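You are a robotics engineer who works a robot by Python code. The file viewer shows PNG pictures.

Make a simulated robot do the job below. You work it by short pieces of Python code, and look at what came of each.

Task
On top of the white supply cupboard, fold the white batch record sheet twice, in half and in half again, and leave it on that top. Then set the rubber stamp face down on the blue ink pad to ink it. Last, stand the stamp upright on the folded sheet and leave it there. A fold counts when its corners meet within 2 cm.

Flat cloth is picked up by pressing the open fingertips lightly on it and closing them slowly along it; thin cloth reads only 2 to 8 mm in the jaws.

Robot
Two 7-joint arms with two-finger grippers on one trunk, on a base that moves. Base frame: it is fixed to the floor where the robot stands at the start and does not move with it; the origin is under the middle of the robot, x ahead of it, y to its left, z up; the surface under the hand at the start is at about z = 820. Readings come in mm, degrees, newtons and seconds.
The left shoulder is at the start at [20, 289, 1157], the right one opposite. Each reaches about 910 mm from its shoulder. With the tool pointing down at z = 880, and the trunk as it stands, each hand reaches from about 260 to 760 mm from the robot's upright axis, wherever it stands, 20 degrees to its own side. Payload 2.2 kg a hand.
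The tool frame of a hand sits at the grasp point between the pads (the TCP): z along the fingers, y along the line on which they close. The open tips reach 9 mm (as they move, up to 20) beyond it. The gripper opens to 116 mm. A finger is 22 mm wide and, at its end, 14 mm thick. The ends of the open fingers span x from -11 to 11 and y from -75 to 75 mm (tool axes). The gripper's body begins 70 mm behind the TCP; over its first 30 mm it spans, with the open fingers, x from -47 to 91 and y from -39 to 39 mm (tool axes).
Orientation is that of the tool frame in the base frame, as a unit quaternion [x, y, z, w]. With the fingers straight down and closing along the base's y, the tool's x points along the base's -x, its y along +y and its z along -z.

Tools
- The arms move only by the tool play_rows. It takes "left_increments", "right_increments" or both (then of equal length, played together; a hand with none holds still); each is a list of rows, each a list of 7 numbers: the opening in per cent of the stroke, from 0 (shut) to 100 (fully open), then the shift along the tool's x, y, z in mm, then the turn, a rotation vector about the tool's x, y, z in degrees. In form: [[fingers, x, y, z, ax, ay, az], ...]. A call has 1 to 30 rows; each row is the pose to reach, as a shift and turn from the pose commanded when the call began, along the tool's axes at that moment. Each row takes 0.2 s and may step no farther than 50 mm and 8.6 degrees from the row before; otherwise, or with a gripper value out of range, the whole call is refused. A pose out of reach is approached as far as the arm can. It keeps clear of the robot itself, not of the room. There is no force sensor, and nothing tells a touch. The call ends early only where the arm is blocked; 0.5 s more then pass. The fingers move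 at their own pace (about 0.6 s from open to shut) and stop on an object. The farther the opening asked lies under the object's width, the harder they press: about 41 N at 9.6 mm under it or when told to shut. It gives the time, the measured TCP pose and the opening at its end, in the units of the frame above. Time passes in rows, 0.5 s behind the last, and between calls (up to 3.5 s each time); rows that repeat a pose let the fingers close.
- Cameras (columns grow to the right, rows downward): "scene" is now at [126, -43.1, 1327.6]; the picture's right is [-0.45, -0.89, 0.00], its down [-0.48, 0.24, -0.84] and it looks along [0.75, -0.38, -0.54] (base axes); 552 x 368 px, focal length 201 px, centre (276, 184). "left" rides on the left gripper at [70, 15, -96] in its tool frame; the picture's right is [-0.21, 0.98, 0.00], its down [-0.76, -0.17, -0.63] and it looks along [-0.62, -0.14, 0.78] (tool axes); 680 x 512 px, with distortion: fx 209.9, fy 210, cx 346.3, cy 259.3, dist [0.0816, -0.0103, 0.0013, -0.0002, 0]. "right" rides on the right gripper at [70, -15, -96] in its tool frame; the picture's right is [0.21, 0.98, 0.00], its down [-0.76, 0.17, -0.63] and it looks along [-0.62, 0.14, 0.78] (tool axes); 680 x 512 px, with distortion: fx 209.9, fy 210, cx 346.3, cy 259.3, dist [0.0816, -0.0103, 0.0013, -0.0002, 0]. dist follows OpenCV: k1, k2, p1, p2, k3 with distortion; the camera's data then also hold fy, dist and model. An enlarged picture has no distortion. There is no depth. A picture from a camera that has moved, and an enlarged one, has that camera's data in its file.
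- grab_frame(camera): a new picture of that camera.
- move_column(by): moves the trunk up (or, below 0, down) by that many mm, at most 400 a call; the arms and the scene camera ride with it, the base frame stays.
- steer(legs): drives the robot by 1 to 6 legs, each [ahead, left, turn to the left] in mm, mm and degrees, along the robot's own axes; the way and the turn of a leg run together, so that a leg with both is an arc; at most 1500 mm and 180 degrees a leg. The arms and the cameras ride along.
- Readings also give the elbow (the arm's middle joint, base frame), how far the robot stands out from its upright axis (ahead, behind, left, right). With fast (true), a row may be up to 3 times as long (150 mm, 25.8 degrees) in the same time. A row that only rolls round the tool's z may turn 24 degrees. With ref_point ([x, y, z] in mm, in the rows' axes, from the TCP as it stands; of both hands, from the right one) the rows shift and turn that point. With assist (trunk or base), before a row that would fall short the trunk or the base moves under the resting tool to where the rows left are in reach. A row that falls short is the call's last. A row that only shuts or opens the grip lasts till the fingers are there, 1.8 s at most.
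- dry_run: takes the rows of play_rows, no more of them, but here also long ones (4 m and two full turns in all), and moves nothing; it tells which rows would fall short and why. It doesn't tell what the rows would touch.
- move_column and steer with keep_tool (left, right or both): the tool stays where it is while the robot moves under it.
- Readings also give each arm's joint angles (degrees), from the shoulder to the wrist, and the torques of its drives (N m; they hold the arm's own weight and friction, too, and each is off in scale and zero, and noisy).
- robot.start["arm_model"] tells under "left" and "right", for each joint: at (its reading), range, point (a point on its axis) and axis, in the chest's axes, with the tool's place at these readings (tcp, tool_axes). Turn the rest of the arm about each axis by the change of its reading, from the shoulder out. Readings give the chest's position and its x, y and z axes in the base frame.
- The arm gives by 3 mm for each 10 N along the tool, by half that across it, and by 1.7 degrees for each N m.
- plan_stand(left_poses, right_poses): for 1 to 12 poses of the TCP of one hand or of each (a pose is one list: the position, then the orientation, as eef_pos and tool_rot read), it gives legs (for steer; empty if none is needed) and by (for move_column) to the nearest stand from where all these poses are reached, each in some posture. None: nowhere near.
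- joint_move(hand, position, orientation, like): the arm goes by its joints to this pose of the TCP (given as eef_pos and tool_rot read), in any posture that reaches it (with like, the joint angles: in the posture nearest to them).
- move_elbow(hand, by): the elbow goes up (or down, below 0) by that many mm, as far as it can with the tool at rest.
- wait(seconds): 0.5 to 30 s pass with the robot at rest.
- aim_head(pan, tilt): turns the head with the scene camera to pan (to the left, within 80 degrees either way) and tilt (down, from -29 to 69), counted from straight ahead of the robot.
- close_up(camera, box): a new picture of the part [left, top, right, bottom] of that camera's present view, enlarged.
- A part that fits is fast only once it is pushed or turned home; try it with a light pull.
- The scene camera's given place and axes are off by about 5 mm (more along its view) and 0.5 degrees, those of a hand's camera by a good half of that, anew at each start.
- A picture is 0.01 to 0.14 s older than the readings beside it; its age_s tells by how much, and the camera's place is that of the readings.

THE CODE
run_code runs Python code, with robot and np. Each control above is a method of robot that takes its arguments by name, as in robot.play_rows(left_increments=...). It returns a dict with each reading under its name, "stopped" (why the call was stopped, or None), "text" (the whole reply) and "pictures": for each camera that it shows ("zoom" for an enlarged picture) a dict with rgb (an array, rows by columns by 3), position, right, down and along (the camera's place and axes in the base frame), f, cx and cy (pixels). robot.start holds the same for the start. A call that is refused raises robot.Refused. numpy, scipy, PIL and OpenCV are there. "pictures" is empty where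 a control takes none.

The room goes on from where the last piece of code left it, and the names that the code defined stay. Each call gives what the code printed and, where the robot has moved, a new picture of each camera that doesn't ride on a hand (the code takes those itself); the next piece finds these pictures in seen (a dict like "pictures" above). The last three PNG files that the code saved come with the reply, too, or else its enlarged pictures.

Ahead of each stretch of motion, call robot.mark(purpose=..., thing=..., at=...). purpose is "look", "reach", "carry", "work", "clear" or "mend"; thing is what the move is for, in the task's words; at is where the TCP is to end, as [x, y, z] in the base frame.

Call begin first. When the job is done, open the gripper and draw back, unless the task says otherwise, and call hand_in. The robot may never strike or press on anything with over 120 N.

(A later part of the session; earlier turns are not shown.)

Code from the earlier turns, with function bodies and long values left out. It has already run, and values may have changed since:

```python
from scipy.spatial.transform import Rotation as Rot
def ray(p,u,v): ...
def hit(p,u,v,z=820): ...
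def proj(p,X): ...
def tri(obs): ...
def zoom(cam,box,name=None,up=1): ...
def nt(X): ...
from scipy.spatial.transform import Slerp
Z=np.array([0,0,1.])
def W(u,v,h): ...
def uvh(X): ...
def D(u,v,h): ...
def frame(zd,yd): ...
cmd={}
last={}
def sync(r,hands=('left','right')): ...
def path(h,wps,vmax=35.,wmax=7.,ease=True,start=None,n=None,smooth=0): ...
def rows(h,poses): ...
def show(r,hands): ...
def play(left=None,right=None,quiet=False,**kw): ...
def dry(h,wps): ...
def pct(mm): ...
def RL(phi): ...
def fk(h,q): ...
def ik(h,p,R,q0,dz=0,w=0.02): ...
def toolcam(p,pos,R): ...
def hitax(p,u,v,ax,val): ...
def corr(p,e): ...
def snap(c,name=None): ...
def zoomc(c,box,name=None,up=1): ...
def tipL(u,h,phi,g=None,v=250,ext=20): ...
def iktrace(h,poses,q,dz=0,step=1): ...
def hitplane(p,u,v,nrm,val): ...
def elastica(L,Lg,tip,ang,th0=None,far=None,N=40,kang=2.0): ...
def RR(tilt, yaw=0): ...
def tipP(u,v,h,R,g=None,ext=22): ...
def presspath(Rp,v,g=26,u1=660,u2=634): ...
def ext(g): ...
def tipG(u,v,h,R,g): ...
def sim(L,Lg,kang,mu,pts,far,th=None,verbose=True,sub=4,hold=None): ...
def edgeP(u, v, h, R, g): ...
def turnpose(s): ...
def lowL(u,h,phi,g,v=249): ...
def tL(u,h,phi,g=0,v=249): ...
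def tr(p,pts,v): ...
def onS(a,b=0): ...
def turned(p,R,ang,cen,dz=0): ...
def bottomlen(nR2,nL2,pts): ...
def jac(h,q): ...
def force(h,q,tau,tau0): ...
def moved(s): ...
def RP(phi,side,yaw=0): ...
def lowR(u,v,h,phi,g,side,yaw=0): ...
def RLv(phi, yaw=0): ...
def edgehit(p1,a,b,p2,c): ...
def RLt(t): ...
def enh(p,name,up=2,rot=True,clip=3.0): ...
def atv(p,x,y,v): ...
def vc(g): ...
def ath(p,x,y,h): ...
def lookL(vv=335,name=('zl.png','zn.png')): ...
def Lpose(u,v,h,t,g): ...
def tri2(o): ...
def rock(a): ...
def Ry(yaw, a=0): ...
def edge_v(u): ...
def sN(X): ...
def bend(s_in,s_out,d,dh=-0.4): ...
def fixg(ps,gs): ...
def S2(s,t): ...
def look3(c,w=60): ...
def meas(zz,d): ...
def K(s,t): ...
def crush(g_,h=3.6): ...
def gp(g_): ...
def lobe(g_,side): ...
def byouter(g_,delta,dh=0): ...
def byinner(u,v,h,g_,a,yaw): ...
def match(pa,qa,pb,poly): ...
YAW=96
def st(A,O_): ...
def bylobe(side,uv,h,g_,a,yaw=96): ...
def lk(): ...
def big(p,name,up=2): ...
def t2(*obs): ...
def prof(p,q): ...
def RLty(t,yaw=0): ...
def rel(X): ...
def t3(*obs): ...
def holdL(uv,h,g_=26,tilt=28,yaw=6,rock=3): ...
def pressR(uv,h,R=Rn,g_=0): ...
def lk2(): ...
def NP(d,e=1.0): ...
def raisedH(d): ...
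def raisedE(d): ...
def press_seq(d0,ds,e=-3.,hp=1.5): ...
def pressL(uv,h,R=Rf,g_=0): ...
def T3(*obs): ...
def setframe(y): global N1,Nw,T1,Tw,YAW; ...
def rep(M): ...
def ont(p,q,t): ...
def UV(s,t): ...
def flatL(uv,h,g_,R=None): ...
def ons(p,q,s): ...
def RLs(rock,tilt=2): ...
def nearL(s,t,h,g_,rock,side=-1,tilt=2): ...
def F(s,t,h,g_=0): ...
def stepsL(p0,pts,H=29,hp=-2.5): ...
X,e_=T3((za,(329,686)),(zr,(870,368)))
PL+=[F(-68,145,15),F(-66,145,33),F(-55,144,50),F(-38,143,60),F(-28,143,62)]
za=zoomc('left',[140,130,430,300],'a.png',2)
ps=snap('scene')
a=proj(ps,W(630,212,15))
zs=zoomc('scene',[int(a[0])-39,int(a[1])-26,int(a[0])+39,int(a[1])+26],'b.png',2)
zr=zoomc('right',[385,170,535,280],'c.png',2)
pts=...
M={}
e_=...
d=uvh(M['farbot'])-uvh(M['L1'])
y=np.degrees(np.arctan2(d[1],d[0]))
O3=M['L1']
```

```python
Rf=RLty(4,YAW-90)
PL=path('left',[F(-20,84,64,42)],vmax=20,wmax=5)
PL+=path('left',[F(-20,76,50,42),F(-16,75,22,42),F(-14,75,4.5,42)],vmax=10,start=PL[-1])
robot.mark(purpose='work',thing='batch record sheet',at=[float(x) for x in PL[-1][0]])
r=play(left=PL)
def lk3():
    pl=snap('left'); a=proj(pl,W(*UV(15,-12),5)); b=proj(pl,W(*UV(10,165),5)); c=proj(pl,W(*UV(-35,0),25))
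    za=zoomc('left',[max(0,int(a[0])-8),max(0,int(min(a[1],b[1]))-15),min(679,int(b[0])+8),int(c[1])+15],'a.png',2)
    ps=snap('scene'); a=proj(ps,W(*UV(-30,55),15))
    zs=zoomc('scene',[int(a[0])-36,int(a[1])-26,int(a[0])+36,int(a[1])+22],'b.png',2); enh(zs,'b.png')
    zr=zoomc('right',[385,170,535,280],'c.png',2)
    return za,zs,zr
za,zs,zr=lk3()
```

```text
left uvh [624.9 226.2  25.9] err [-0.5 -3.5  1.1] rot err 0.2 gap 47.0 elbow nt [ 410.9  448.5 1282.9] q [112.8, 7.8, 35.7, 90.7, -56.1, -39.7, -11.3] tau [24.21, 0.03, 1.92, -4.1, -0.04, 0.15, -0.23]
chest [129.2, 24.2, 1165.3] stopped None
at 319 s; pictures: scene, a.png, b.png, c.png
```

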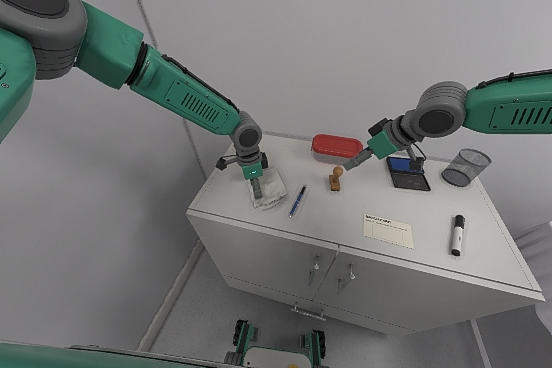

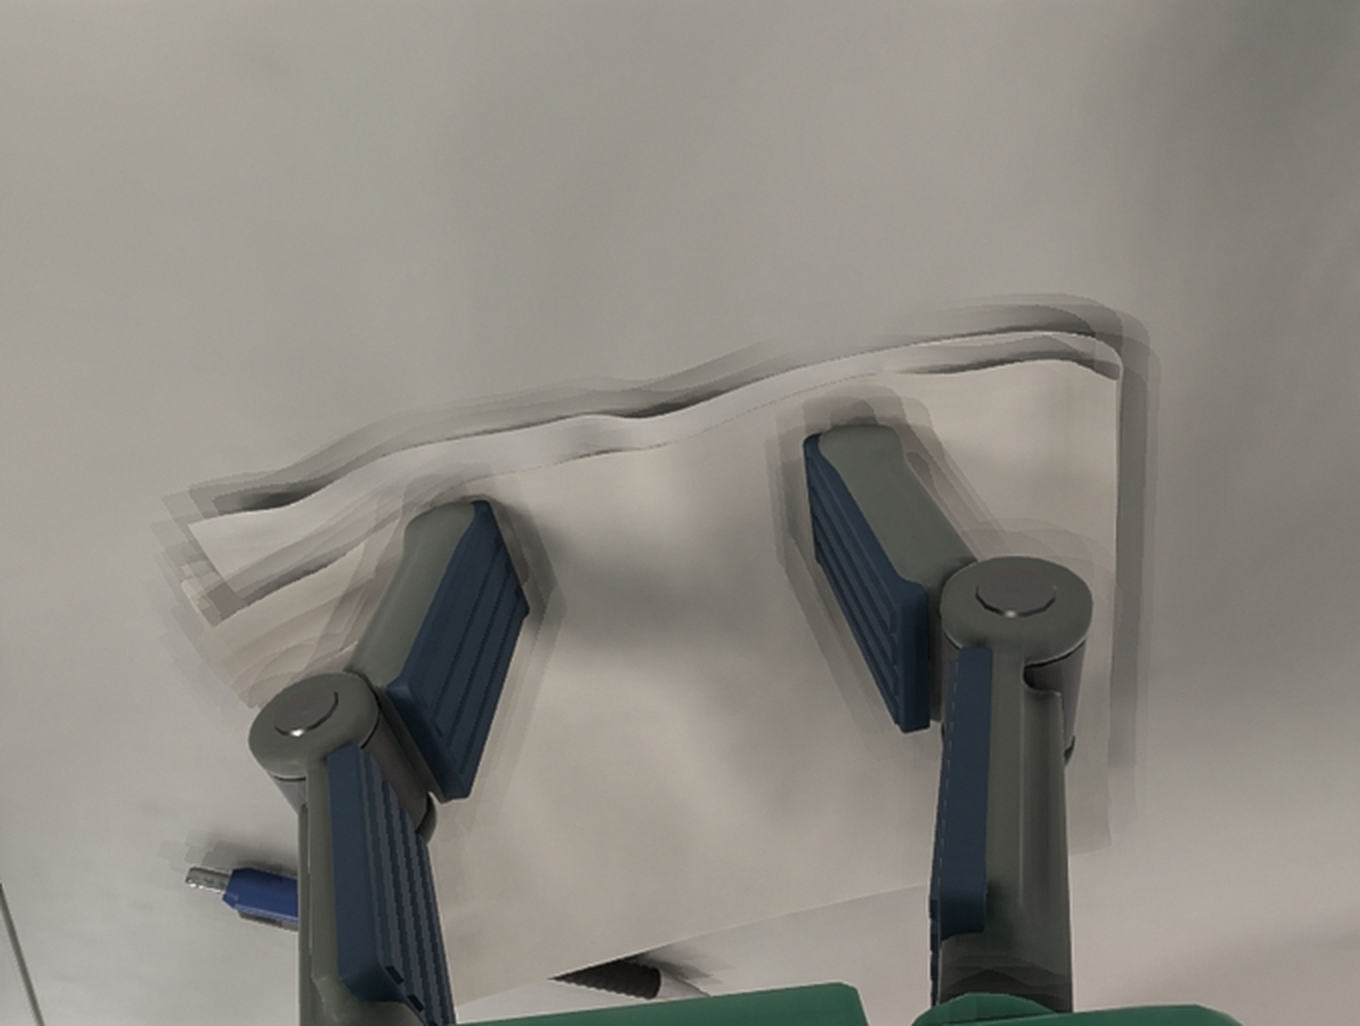

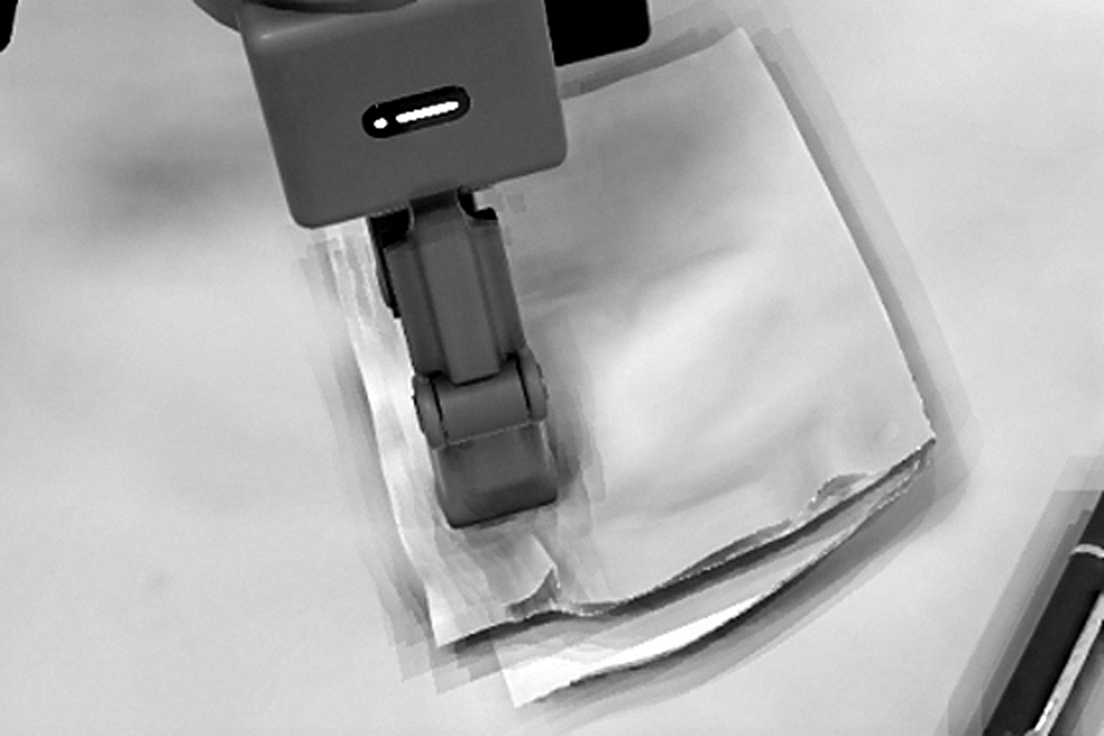

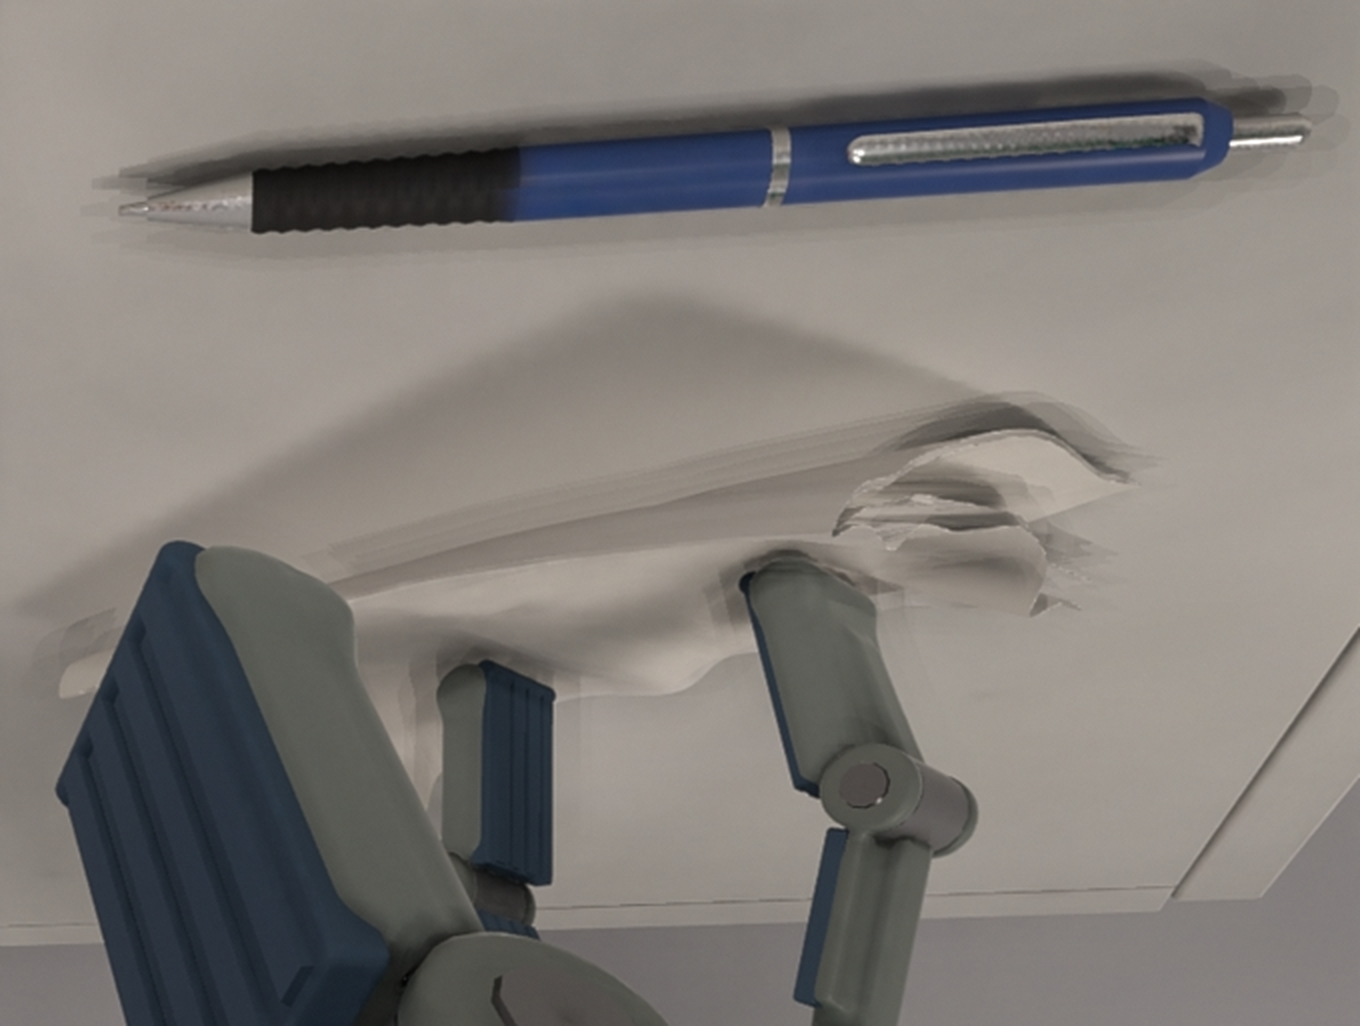

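```python
zb=zoomc('left',[int(proj(snap('left'),W(*UV(8,-8),5))[0])-10,int(proj(snap('left'),W(*UV(15,0),5))[1])-12,int(proj(snap('left'),W(*UV(8,-8),5))[0])+60,int(proj(snap('left'),W(*UV(15,0),5))[1])+50],'a.png',2); enh(zb,'a.png')
zc=zoomc('right',[465,205,520,250],'c.png',2); enh(zc,'c.png')
ps=snap('scene'); a=proj(ps,W(*UV(-10,8),12))
zs2=zoomc('scene',[int(a[0])-15,int(a[1])-12,int(a[0])+21,int(a[1])+12],'b.png',2); enh(zs2,'b.png')
```

```text
at 319 s; pictures: a.png, c.png, b.png
```

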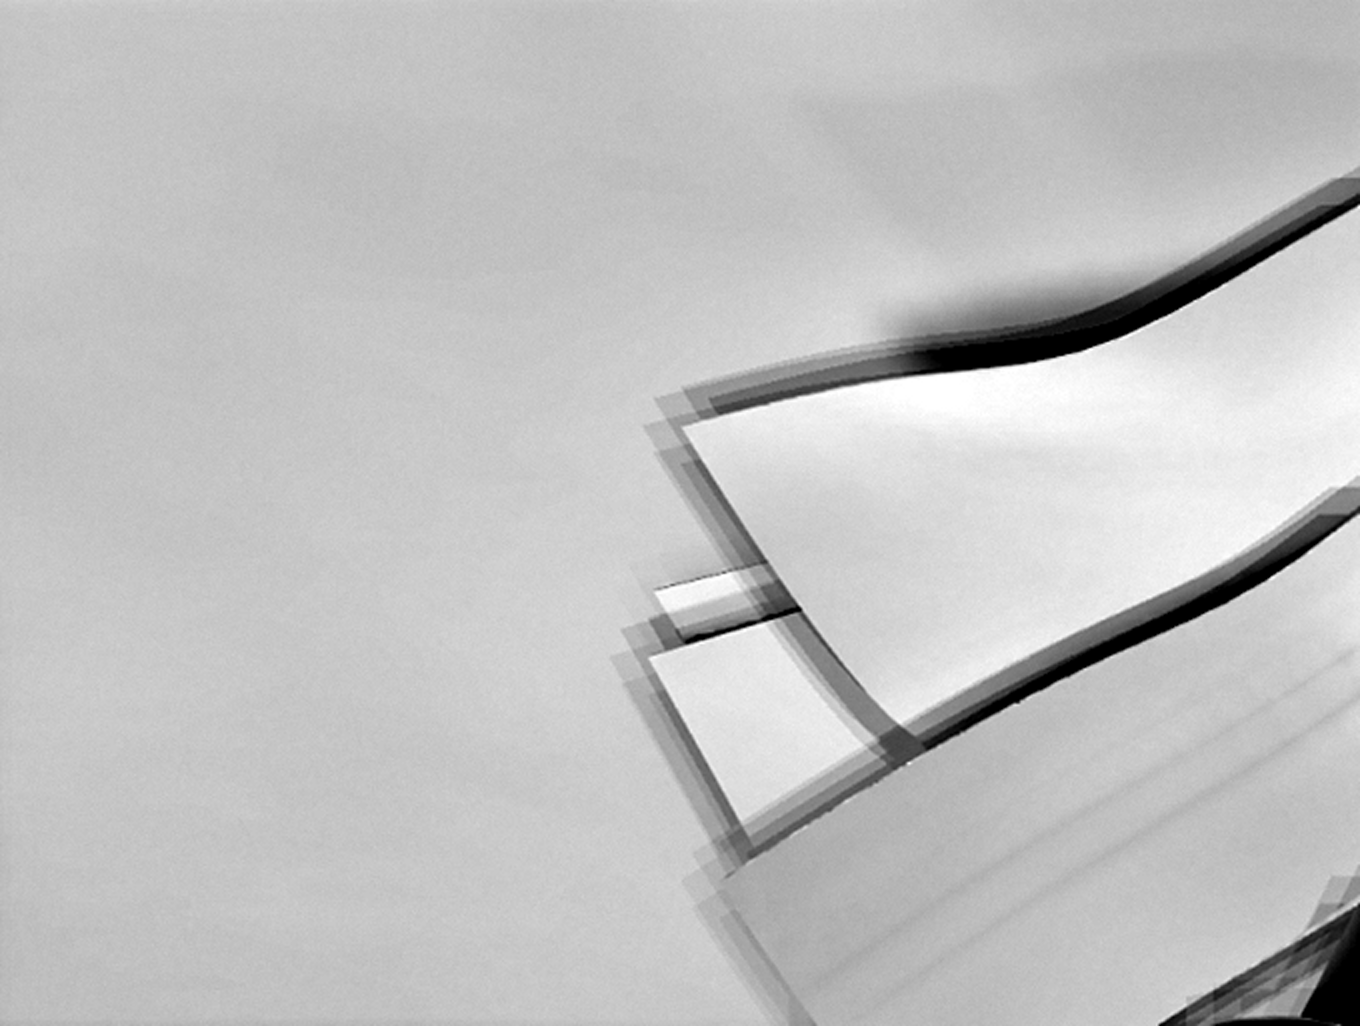

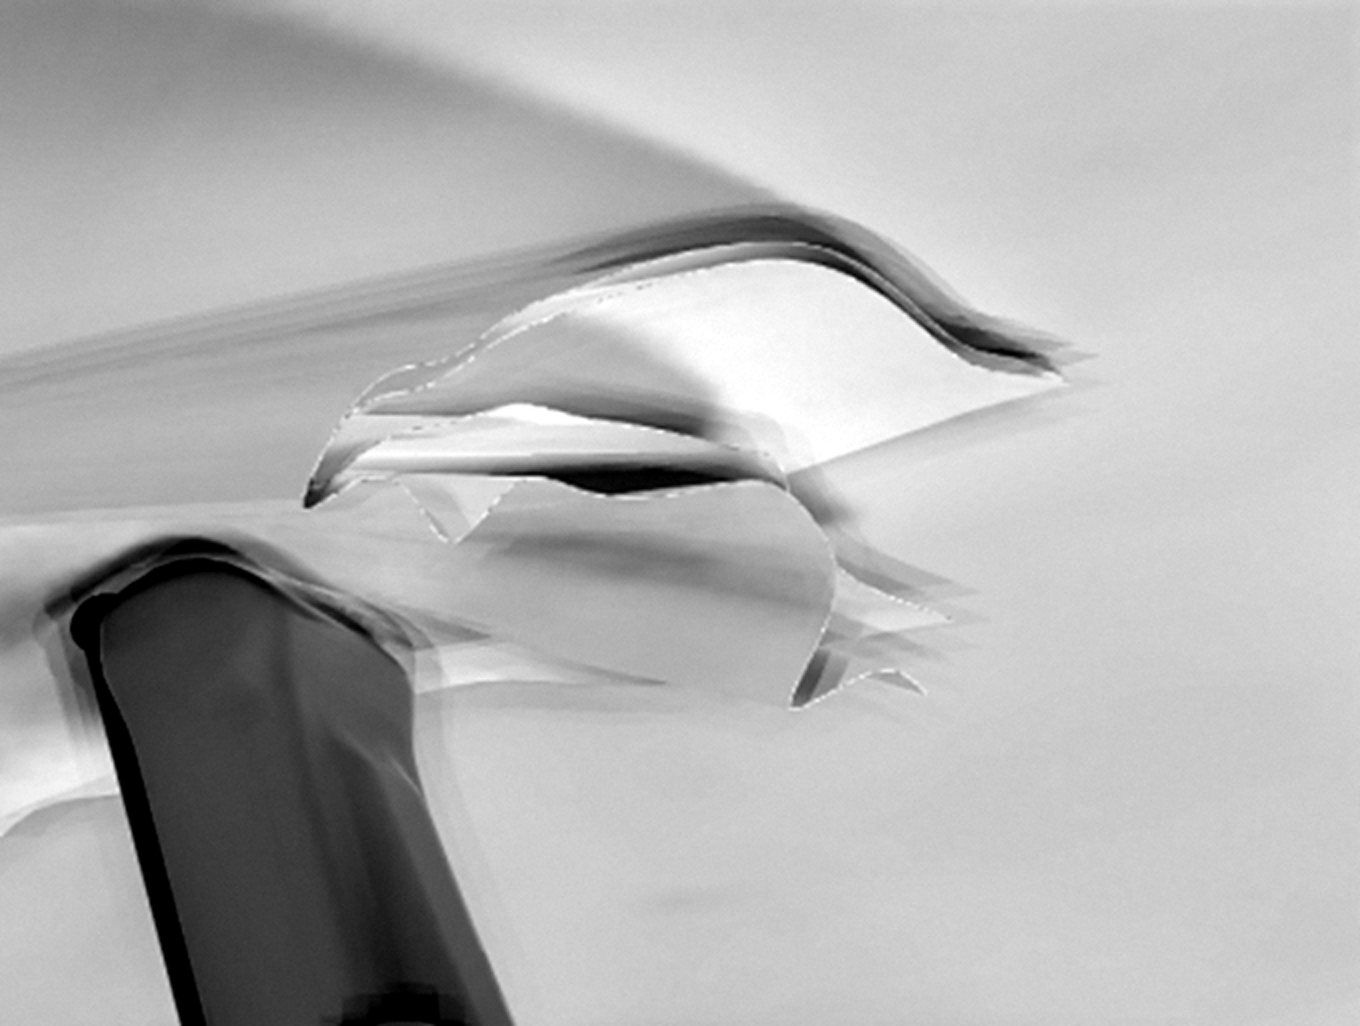

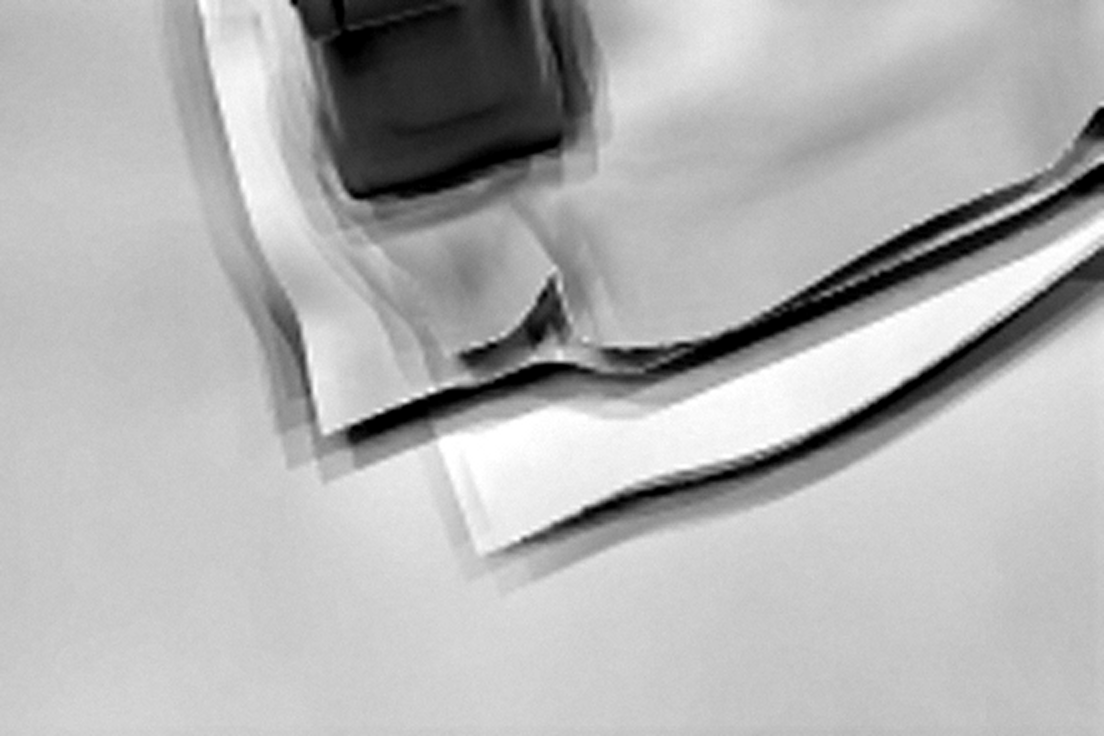

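```python
pts=dict(L1=[(zb,(655,590)),(zs2,(481,556)),(zc,(1062,373))],L2=[(zb,(648,657)),(zs2,(500,546)),(zc,(1068,381))],L3=[(zb,(682,427)),(zs2,(323,436)),(zc,(952,620))],L4=[(zb,(722,879)),(zs2,(453,353)),(zc,(927,694))],
 nose=[(zs,(936,437)),(zc,(305,506))],ap4=[(zs2,(556,270)),(zc,(792,709))])
Mp={}
for n,o in pts.items(): Mp[n],e_=T3(*o); print(n,e_)
rep(Mp)
print('far top',rel(hit(za,1119/2,378/2,816+16)),rel(hit(za,1119/2,378/2,816+22)))
```

```text
L1 [1.0, 0.7, 1.1]
L2 [1.0, 0.6, 1.1]
L3 [1.1, 0.8, 1.2]
L4 [1.3, 1.0, 1.5]
nose [0.5, 0.5]
ap4 [0.6, 0.6]
L1 [551.1 198.7   0.9] s,t,dh [0. 0. 0.]
L2 [551.3 196.7   2.7] s,t,dh [-1.9 -0.7  1.9]
L3 [556.5 215.3   9.6] s,t,dh [12.3 12.2  8.7]
L4 [560.6 203.   20.6] s,t,dh [-0.5 10.4 19.7]
nose [598.4 124.8  44.4] s,t,dh [-87.3   8.5  43.5]
ap4 [568.3 193.7  26.2] s,t,dh [-12.3  13.   25.3]
{'L1L2': 2.8, 'L1L3': 19.4, 'L1L4': 22.3, 'L2L3': 20.4, 'L2L4': 21.1, 'L3L4': 17.0}
far top [  4.9 137.2  16. ] [  8.7 134.4  22. ]
at 319 s; pictures: none, as the robot has not moved
```

```python
X,e_=T3((zs,(739,29)),(zr,(60,692)),(za,(1110,845))); print('nose far',rel(X),e_); NF=X; NN=Mp['nose']; print('near',rel(NN))
polyS=[(936,437),(905,355),(870,270),(835,190),(790,110),(739,29)]
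for q in [(700,545),(560,563),(450,585),(360,598)]:
    b=match(zr,q,zs,polyS); print('nose',rel(b[1]),round(b[0],1))
for q in [(460,1005),(560,977),(700,938),(850,897),(925,884)]:
    b=match(za,q,zs,polyS); print('nose L/S',rel(b[1]),round(b[0],1))
def RP(head,phi,up=1):   # tool heading (deg from u), phi below horizontal, closing in the vertical plane
    a=np.radians(head); f=np.radians(phi); H=D(np.cos(a),np.sin(a),0)
    return frame(H*np.cos(f)-Z*np.sin(f),up*(H*np.sin(f)+Z*np.cos(f)))
def toe(X,R,g_): return (X-(19 if g_<8 else ext(g_)+1)*R.apply([0,0,1]),R,g_)
qR=np.array(last['r']['right_joint angles'])
G0=W(*UV(-80,75),28)
wps=[toe(G0-45*RP(YAW,42).apply([0,0,1]),RP(YAW,42),18),toe(G0,RP(YAW,42),18),toe(W(*UV(-25,75),125),RP(YAW,90),0),toe(W(610,215,135),RP(20,90,-1),0),toe(W(600,210,110),RP(20,35,-1),0),toe(W(572,200,35),RP(20,35,-1),0),toe(W(572,200,35),RP(20,55,-1),0)]
st_=cmd['right']; q=qR
for w in wps:
    P=path('right',[w],start=st_); q=iktrace('right',P,q,step=99); st_=w
```

```text
nose far [-93.8 147.7  21.6] [0.2, 0.6, 0.5]
near [-92.9   4.9  44.4]
nose [-94.6  21.9  39.8] 0.6
nose [-96.   42.6  35.7] 0.4
nose [-96.9  60.5  32.9] 0.2
nose [-97.7  76.7  29.7] 0.4
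nose L/S [-94.9  18.3  37.8] 0.4
nose L/S [-96.8  38.1  33.3] 0.0
nose L/S [-98.4  66.7  27.7] 0.2
nose L/S [-99.3  97.8  22.3] 0.2
nose L/S [-97.9 112.7  22.3] 0.4
0 [111.7  39.4  58.7 105.4 -83.8 -40.8  16.9] 0.0 [ 475.5 -368.1 1252.5]
9 [ 82.9  12.9  79.4  56.9 -39.4 -64.5   4.1] 0.0 [ 525.7 -199.8 1107.1]
0 [ 82.1  11.9  79.2  56.7 -39.7 -63.3   4.1] 0.0 [ 524.8 -193.1 1101.5]
2 [ 80.3   9.5  78.6  55.7 -40.3 -61.1   4.1] 0.0 [ 522.1 -178.5 1089.9]
0 [ 82.2   9.1  77.2  57.3 -41.6 -60.2   6.8] 0.0 [ 523.8 -175.9 1100.8]
8 [107.8 -14.9  59.8  56.3 -55.  -73.1  38.5] 0.0 [ 475.1  -34.4 1247.9]
0 [107.8 -14.7  60.2  56.5 -55.3 -73.2  36.1] 0.0 [ 475.6  -35.1 1247.7]
13 [105.5 -10.9  69.1  62.5 -64.9 -76.9 -37.9] 0.0 [ 487.3  -54.7 1240.6]
0 [106.5  -9.9  68.6  66.1 -66.8 -74.1 -35.4] 0.0 [ 488.5  -60.9 1246.5]
9 [ 112.8   -9.7   54.2  107.2 -138.9  -65.7   36.3] 0.0 [ 481.   -67.4 1277.9]
0 [ 111.6  -10.2   53.4  107.4 -140.2  -66.6   37.7] 0.0 [ 482.5  -64.  1269.8]
3 [ 104.3  -13.2   48.6  107.4 -146.9  -70.8   43.8] 0.0 [ 487.2  -46.1 1223.6]
0 [ 104.9  -12.6   49.4  107.1 -144.5  -68.7   42. ] 0.0 [ 488.   -49.6 1227.5]
4 [ 107.5   -9.    54.3  101.4 -120.8  -55.3   21.9] 0.0 [ 492.1  -69.7 1246.8]
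at 319 s; pictures: none, as the robot has not moved
```

```python
Rp=RP(YAW,43)
G0=W(*UV(-87,68),24)
pre=toe(G0-38*Rp.apply([0,0,1])+2*Z,Rp,17)
mid=(0.5*(cmd['right'][0]+pre[0])+28*Z,Slerp([0,1],Rot.concatenate([cmd['right'][1],Rp]))(0.5),30)
PR=path('right',[mid,pre],vmax=24,wmax=7,smooth=2)
print(len(PR),robot.dry_run(right_increments=rows('right',PR))['text'])
for p in PR: print(uvh(p[0]+p[1].apply([0,-25,12])),uvh(p[0]+p[1].apply([0,-39,-70])),uvh(p[0]+p[1].apply([70,-15,-96])))
```

```text
11 every row is in reach
[695.1 -55.7 135. ] [683.1 -97.4 206. ] [ 617.7 -139.4  195.6]
[693.7 -40.2 130.4] [687.1 -83.9 200.9] [ 620.3 -124.5  195. ]
[691.8 -21.2 125.1] [691.5 -67.3 194.3] [ 623.5 -106.3  194. ]
[689.7  -0.8 119.2] [695.4 -49.4 186.4] [626.8 -87.1 191.7]
[687.3  19.  111. ] [698.8 -32.1 175.6] [630.3 -68.6 186.6]
[685.2  37.7  99.6] [701.2 -15.5 161.4] [633.2 -51.3 177.3]
[682.9  55.6  85.7] [703.2   0.2 144.4] [636.1 -34.9 165. ]
[680.6  73.1  71.3] [704.8  15.7 126.4] [639.1 -18.9 151.7]
[678.2  89.6  58. ] [705.9  30.1 109.1] [642.   -4.2 139. ]
[676.1 103.1  47.3] [706.5  42.   94.8] [644.4   7.8 128.3]
[675.1 113.3  39.3] [706.7  51.4  85. ] [645.5  17.2 120.3]
at 319 s; pictures: scene
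```

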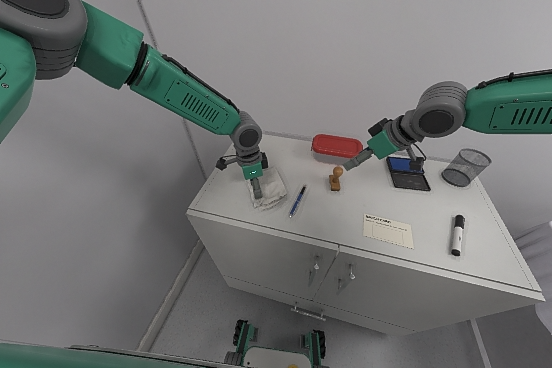

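```python
robot.mark(purpose='reach',thing='batch record sheet',at=[float(x) for x in toe(G0,Rp,17)[0]])
r=play(right=PR)
pr=snap('right','c.png')
zr=zoomc('right',[270,130,470,300],'a.png',2)
ps=snap('scene'); a=proj(ps,W(*UV(-90,65),25))
zs=zoomc('scene',[int(a[0])-36,int(a[1])-26,int(a[0])+36,int(a[1])+22],'b.png',2); enh(zs,'b.png')
```

```text
right uvh [672.  120.5  65.2] err [ 0.7 -0.2 -0.6] rot err 0.3 gap 17.8 elbow nt [ 526.7 -207.1 1118. ] q [83.2, 14.3, 77.6, 60.6, -40.2, -61.6, 5.0] tau [26.28, 0.01, 8.9, -0.31, 0.78, 0.23, 0.05]
chest [130.3, 26.3, 1165.6] stopped None
at 322 s; pictures: scene, c.png, a.png, b.png
```

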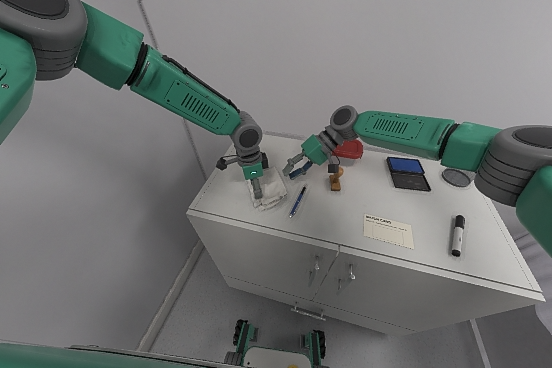

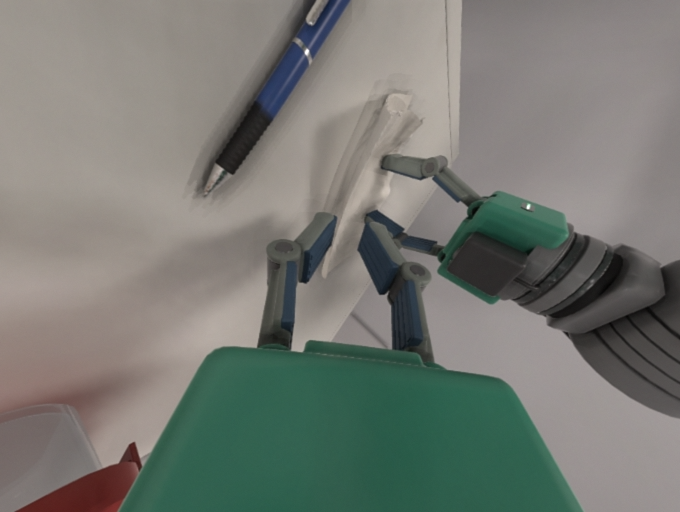

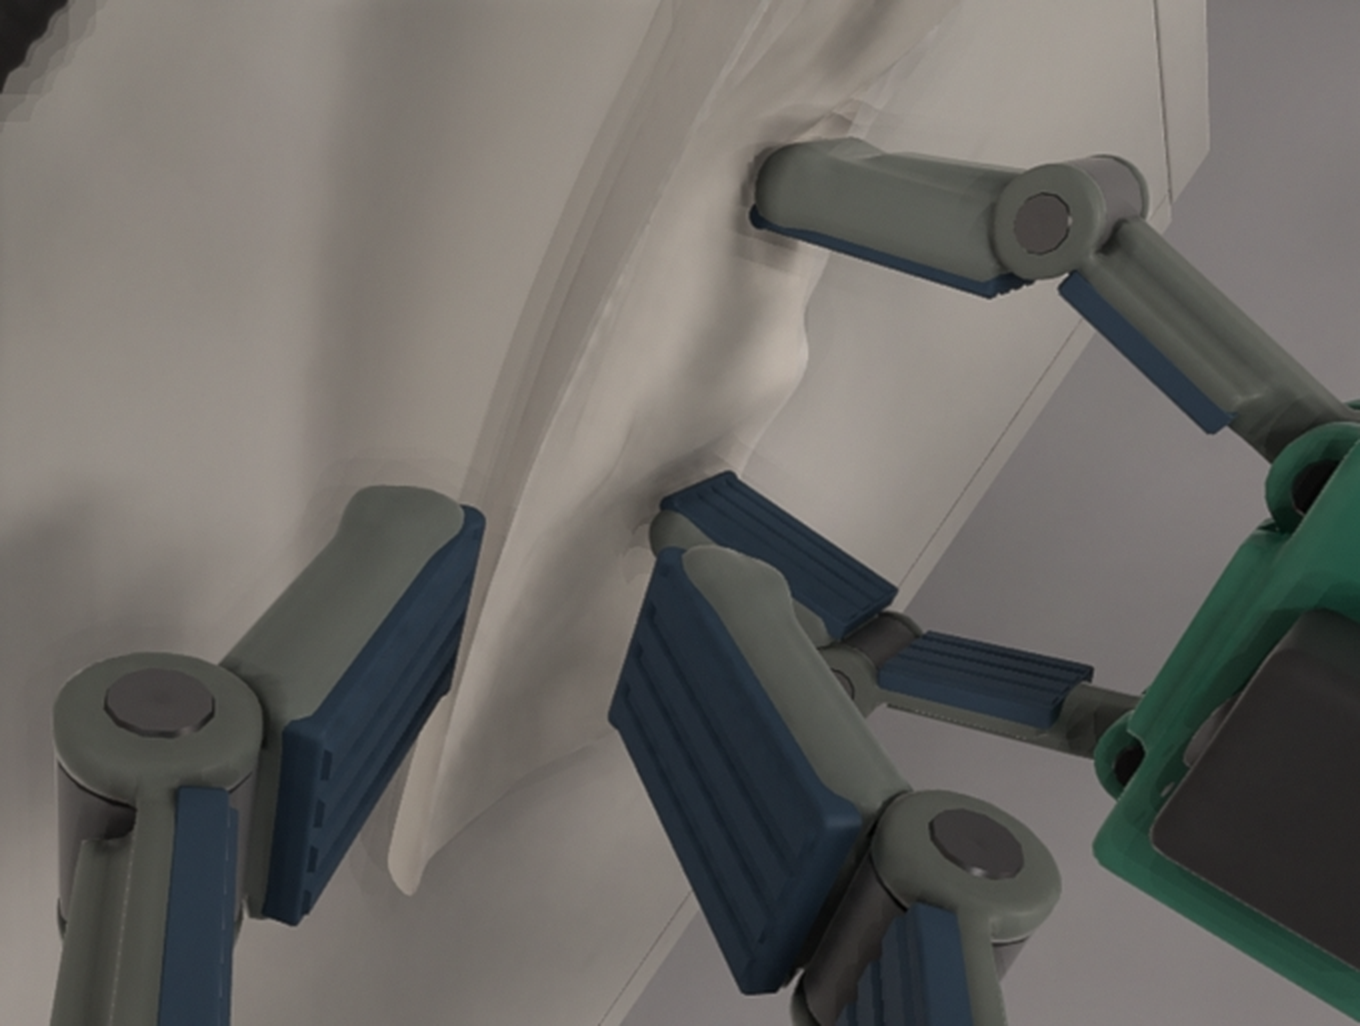

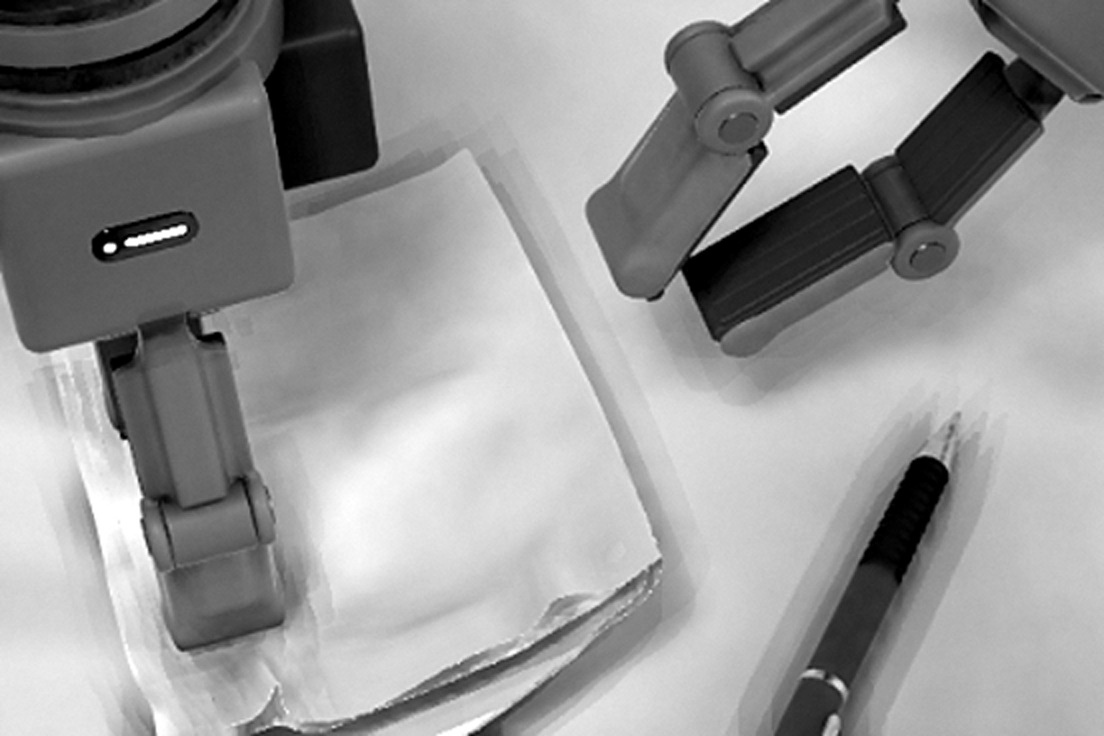

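```python
polyS=[(661,560),(632,475),(600,400),(560,320),(520,240),(467,149)]
rr=last['r']; pt=np.array(rr['right_eef_pos']); Rt=Rot.from_quat(rr['right_tool_rot'])
for q in [(690,130),(620,275),(560,405),(520,505),(490,600),(460,710),(425,870)]:
    b=match(zr,q,zs,polyS); print(rel(b[1]),'tool',np.round(Rt.inv().apply(b[1]-pt),1),round(b[0],1))
tg=toe(G0,Rp,17); print('target in tool',Rt.inv().apply(tg[0]-pt))
```

```text
[-94.4  25.5  40.4] tool [43.   6.6 43. ] 0.2
[-95.5  41.2  37.5] tool [27.3  3.6 44.2] 0.2
[-96.3  57.5  34.4] tool [11.   0.8 45.8] 0.4
[-96.4  71.7  32. ] tool [-3.1 -1.  47.4] 0.2
[-96.   86.8  30.5] tool [-18.2  -1.9  48.7] 0.6
[-95.5 106.2  29.1] tool [-37.6  -2.6  50.1] 0.6
[-92.9 140.8  27.1] tool [-72.2  -2.4  53.4] 0.2
target in tool [ 0.6 -0.5 39.3]
at 322 s; pictures: none, as the robot has not moved
```

```python
tg=toe(G0+1.5*Rp.apply([0,1,0]),Rp,17)
PR=path('right',[tg],vmax=13)
PR+=[(tg[0],Rp,0)]
r=play(right=PR)
zr=zoomc('right',[270,130,470,300],'a.png',2)
ps=snap('scene'); a=proj(ps,W(*UV(-70,65),25))
zs=zoomc('scene',[int(a[0])-36,int(a[1])-24,int(a[0])+36,int(a[1])+24],'b.png',2); enh(zs,'b.png')
```

```text
right uvh [659.1 147.2  39.6] err [0.8 0.8 0.6] rot err 0.3 gap 1.6 elbow nt [ 523.2 -190.4 1100.5] q [81.1, 11.2, 76.4, 59.4, -40.3, -58.6, 4.7] tau [25.01, -0.31, 8.48, -0.14, 0.66, 0.25, 0.08]
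chest [130.3, 26.4, 1165.6] stopped None
at 326 s; pictures: scene, a.png, b.png
```

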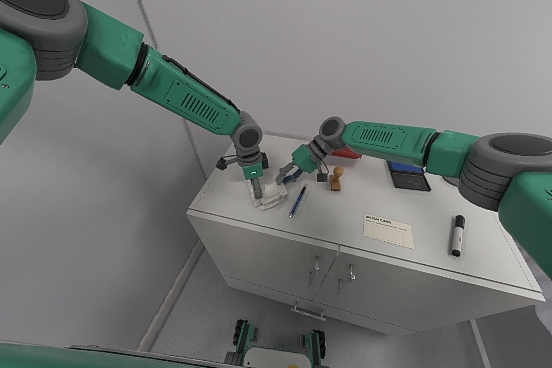

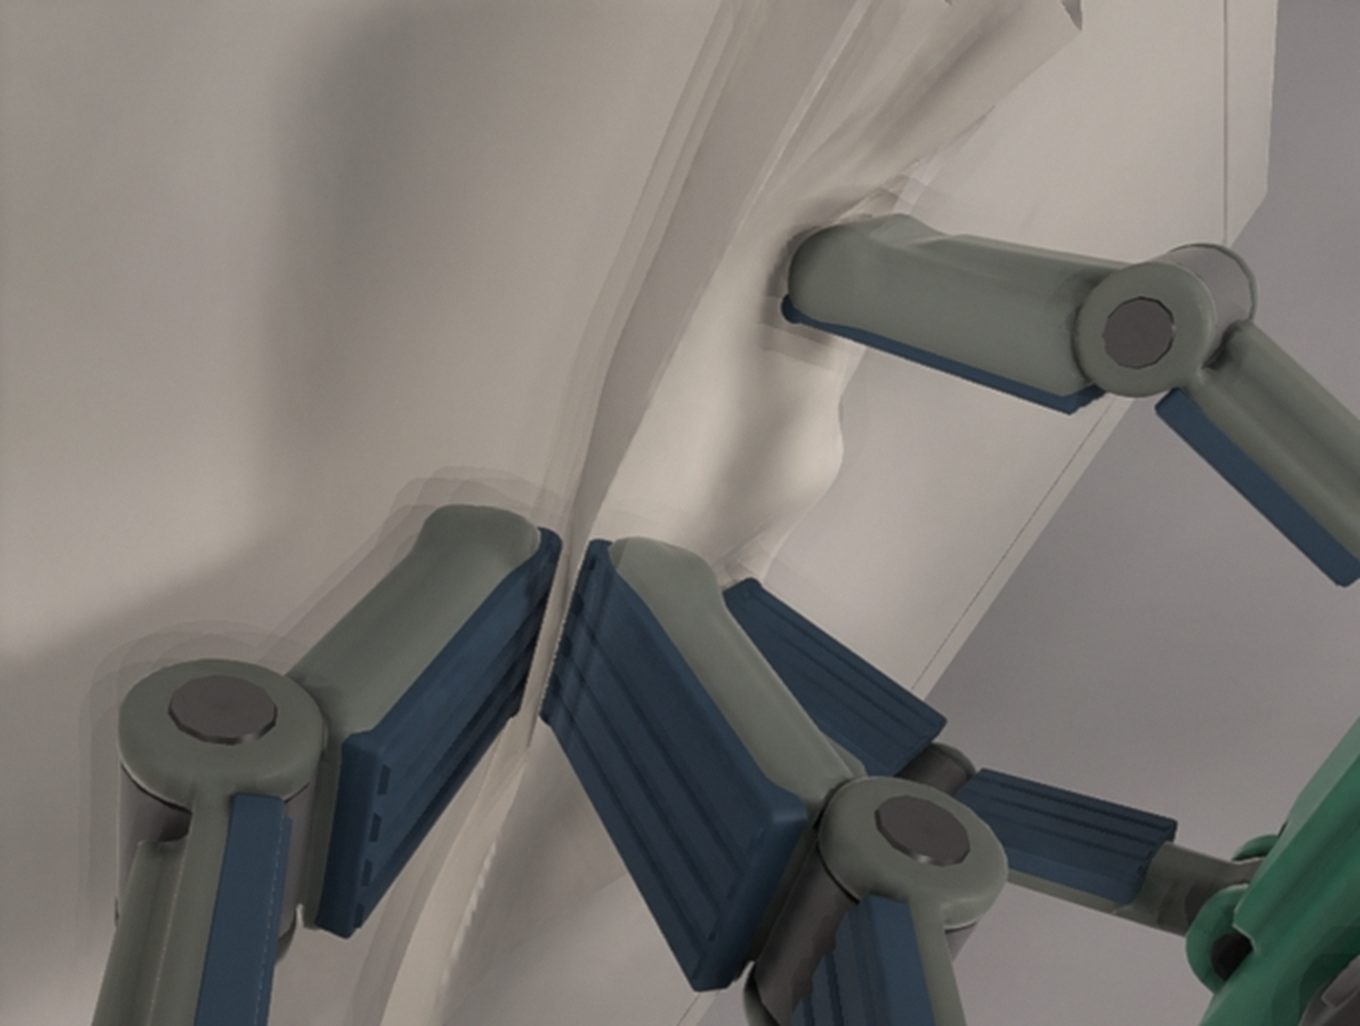

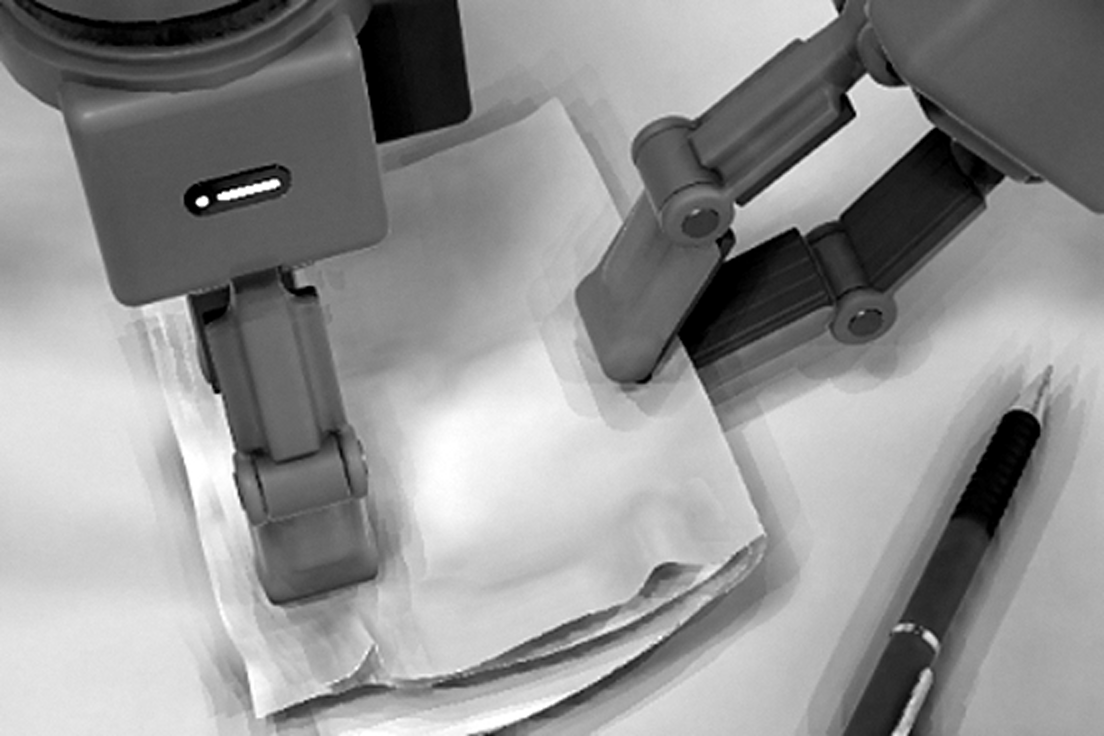

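```python
qR=np.array(last['r']['right_joint angles'])
H=80
Rh2=RLty(30,-10)
Lwait=edgeP(640,345,95,Rh2,26)
PL=path('left',[(cmd['left'][0]+D(-3,6,30),None,None),(cmd['left'][0]+D(-3,40,66),RLty(12,18),36),Lwait],vmax=20,wmax=6,smooth=1)
qL=np.array(last['r']['left_joint angles']); iktrace('left',PL,qL,step=3)
arc=[toe(W(*UV(-5-88*np.cos(np.radians(a))-max(0,a-60)*1.0,68),4+88*np.sin(np.radians(a))+max(0,a-60)*1.0),RP(YAW,min(90,43+(a-14)*0.62)),0) for a in (28,45,60,75,90)]
turn=[toe(W(632,190,130),RP(YAW+70,90),0),toe(W(634,188,130),RP(H,90,-1),0),toe(W(634,186,118),RP(H,38,-1),0),toe(W(632,180,32),RP(H,38,-1),0),toe(W(632,180,32),RP(H,55,-1),0)]
st_=cmd['right']; q=qR
for w in arc+turn:
    P=path('right',[w],start=st_); print(uvh(w[0])); q=iktrace('right',P,q,step=99); st_=w
```

```text
0 [113.7   9.1  36.9  90.8 -56.  -41.7 -11.9] 0.0 [ 408.9  458.2 1279.9]
3 [117.6  17.2  39.3  95.6 -56.2 -42.2 -20.2] 0.0 [ 384.2  504.7 1299.5]
6 [114.9  30.1  45.9  95.2 -53.7 -46.2 -42.9] 0.0 [ 353.9  575.  1274.6]
9 [108.3  38.4  54.7  88.2 -46.8 -56.  -69.5] 0.0 [ 333.8  615.8 1234.3]
11 [105.5  40.3  58.1  83.9 -43.6 -61.3 -79.9] 0.0 [ 329.7  624.  1220.1]
[655.4 152.   60.2]
0 [ 83.6  10.6  75.1  60.1 -41.3 -58.9   7.5] 0.0 [ 525.5 -185.3 1108.4]
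2 [ 88.    9.4  72.   62.8 -44.  -58.1  13.2] 0.0 [ 527.6 -177.7 1134.8]
[647.  168.4  83. ]
0 [ 89.2   8.8  71.1  63.4 -44.8 -57.9  14.9] 0.0 [ 527.7 -173.8 1142.1]
3 [ 95.4   4.6  66.9  65.4 -48.3 -58.2  23.2] 0.0 [ 524.5 -148.5 1179.3]
[637.5 187.2  98.2]
0 [ 97.2   2.7  65.6  65.6 -49.4 -58.7  25.9] 0.0 [ 521.7 -136.9 1190.3]
2 [100.6  -1.5  63.2  65.1 -51.1 -60.4  30.7] 0.0 [ 513.7 -111.7 1210.3]
[633.3 195.4 122.8]
0 [102.4  -3.2  62.3  64.8 -51.8 -61.8  32.6] 0.0 [ 509.  -101.4 1220.8]
2 [105.7  -6.9  60.7  63.5 -52.8 -65.3  35.7] 0.0 [ 498.   -80.  1239.3]
[628.4 205.  141. ]
0 [107.   -8.9  59.9  62.5 -53.2 -67.1  37. ] 0.0 [ 491.9  -68.5 1245.8]
2 [109.1 -13.1  58.4  60.  -54.1 -71.1  39. ] 0.0 [ 478.3  -45.1 1256. ]
[632. 190. 149.]
0 [109.  -12.9  58.8  60.1 -54.5 -71.3  36.5] 0.0 [ 478.9  -46.1 1255.6]
11 [106.   -8.5  66.3  62.6 -63.1 -75.5 -28.4] 0.0 [ 493.   -69.7 1243.3]
[634. 188. 149.]
0 [105.9  -8.4  66.5  62.6 -63.4 -75.6 -31.1] 0.0 [ 493.4  -70.  1242.5]
11 [102.3  -6.9  72.6  62.5 -70.2 -79.4 -99.9] 0.0 [ 500.4  -77.3 1224. ]
[631.4 171.3 129.7]
0 [102.2  -4.8  73.1  65.5 -70.8 -76.5 -99. ] 0.0 [ 504.8  -90.  1224.3]
8 [ 88.2  23.5  79.2  96.3 -88.7 -26.8 -95.2] 0.0 [ 523.2 -266.6 1140.6]
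[629.4 165.3  43.7]
0 [ 87.1  23.4  78.6  95.9 -89.6 -25.8 -95.5] 0.0 [ 522.9 -266.2 1133.2]
3 [ 80.6  22.5  75.7  92.2 -92.5 -20.8 -98.9] 0.0 [ 518.6 -261.6 1092.8]
[630.1 169.3  47.6]
0 [ 82.1  21.5  75.1  91.9 -92.7 -23.4 -97.1] 0.0 [ 521.  -255.2 1100.9]
3 [ 88.2  15.3  72.8  88.1 -89.1 -37.3 -93.6] 0.0 [ 528.4 -215.2 1136.6]
at 326 s; pictures: none, as the robot has not moved
```

```python
PA=path('right',arc,vmax=16,wmax=5,smooth=1)
PT=path('right',turn[:2],wmax=8,start=PA[-1])
PR=[cmd['right']]*4+PA
n=max(len(PL),len(PR)); print(len(PL),len(PR),len(PT))
print(robot.dry_run(left_increments=rows('left',PL+[PL[-1]]*(n-len(PL))),right_increments=rows('right',PR+[PR[-1]]*(n-len(PR))))['text'])
robot.mark(purpose='mend',thing='batch record sheet',at=[float(x) for x in turn[3][0]])
r=play(left=PL,right=PR)
pl=snap('left','a.png'); pr=snap('right','c.png')
ps=snap('scene'); a=proj(ps,W(630,205,70))
zs=zoomc('scene',[int(a[0])-45,int(a[1])-30,int(a[0])+45,int(a[1])+40],'b.png',2)
```

```text
12 15 20
every row is in reach
left uvh [639.5 345.4 115.4] err [-0.6 -0.1 -2.5] rot err 0.6 gap 29.3 elbow nt [ 327.3  625.7 1226.8] q [106.3, 40.5, 56.9, 85.5, -43.2, -59.7, -79.6] tau [26.0, -1.62, 5.41, -2.78, 0.36, 0.11, -0.27]
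right uvh [627.7 205.3 140.8] err [-0.6  0.3 -0.2] rot err 0.3 gap 0.1 elbow nt [ 477.5  -46.8 1270.6] q [110.7, -12.9, 56.8, 62.4, -52.3, -69.1, 39.2] tau [23.86, 4.79, 6.0, -5.11, -0.11, 0.28, 0.11]
chest [130.9, 29.4, 1160.0] stopped None
at 334 s; pictures: scene, a.png, c.png, b.png
```

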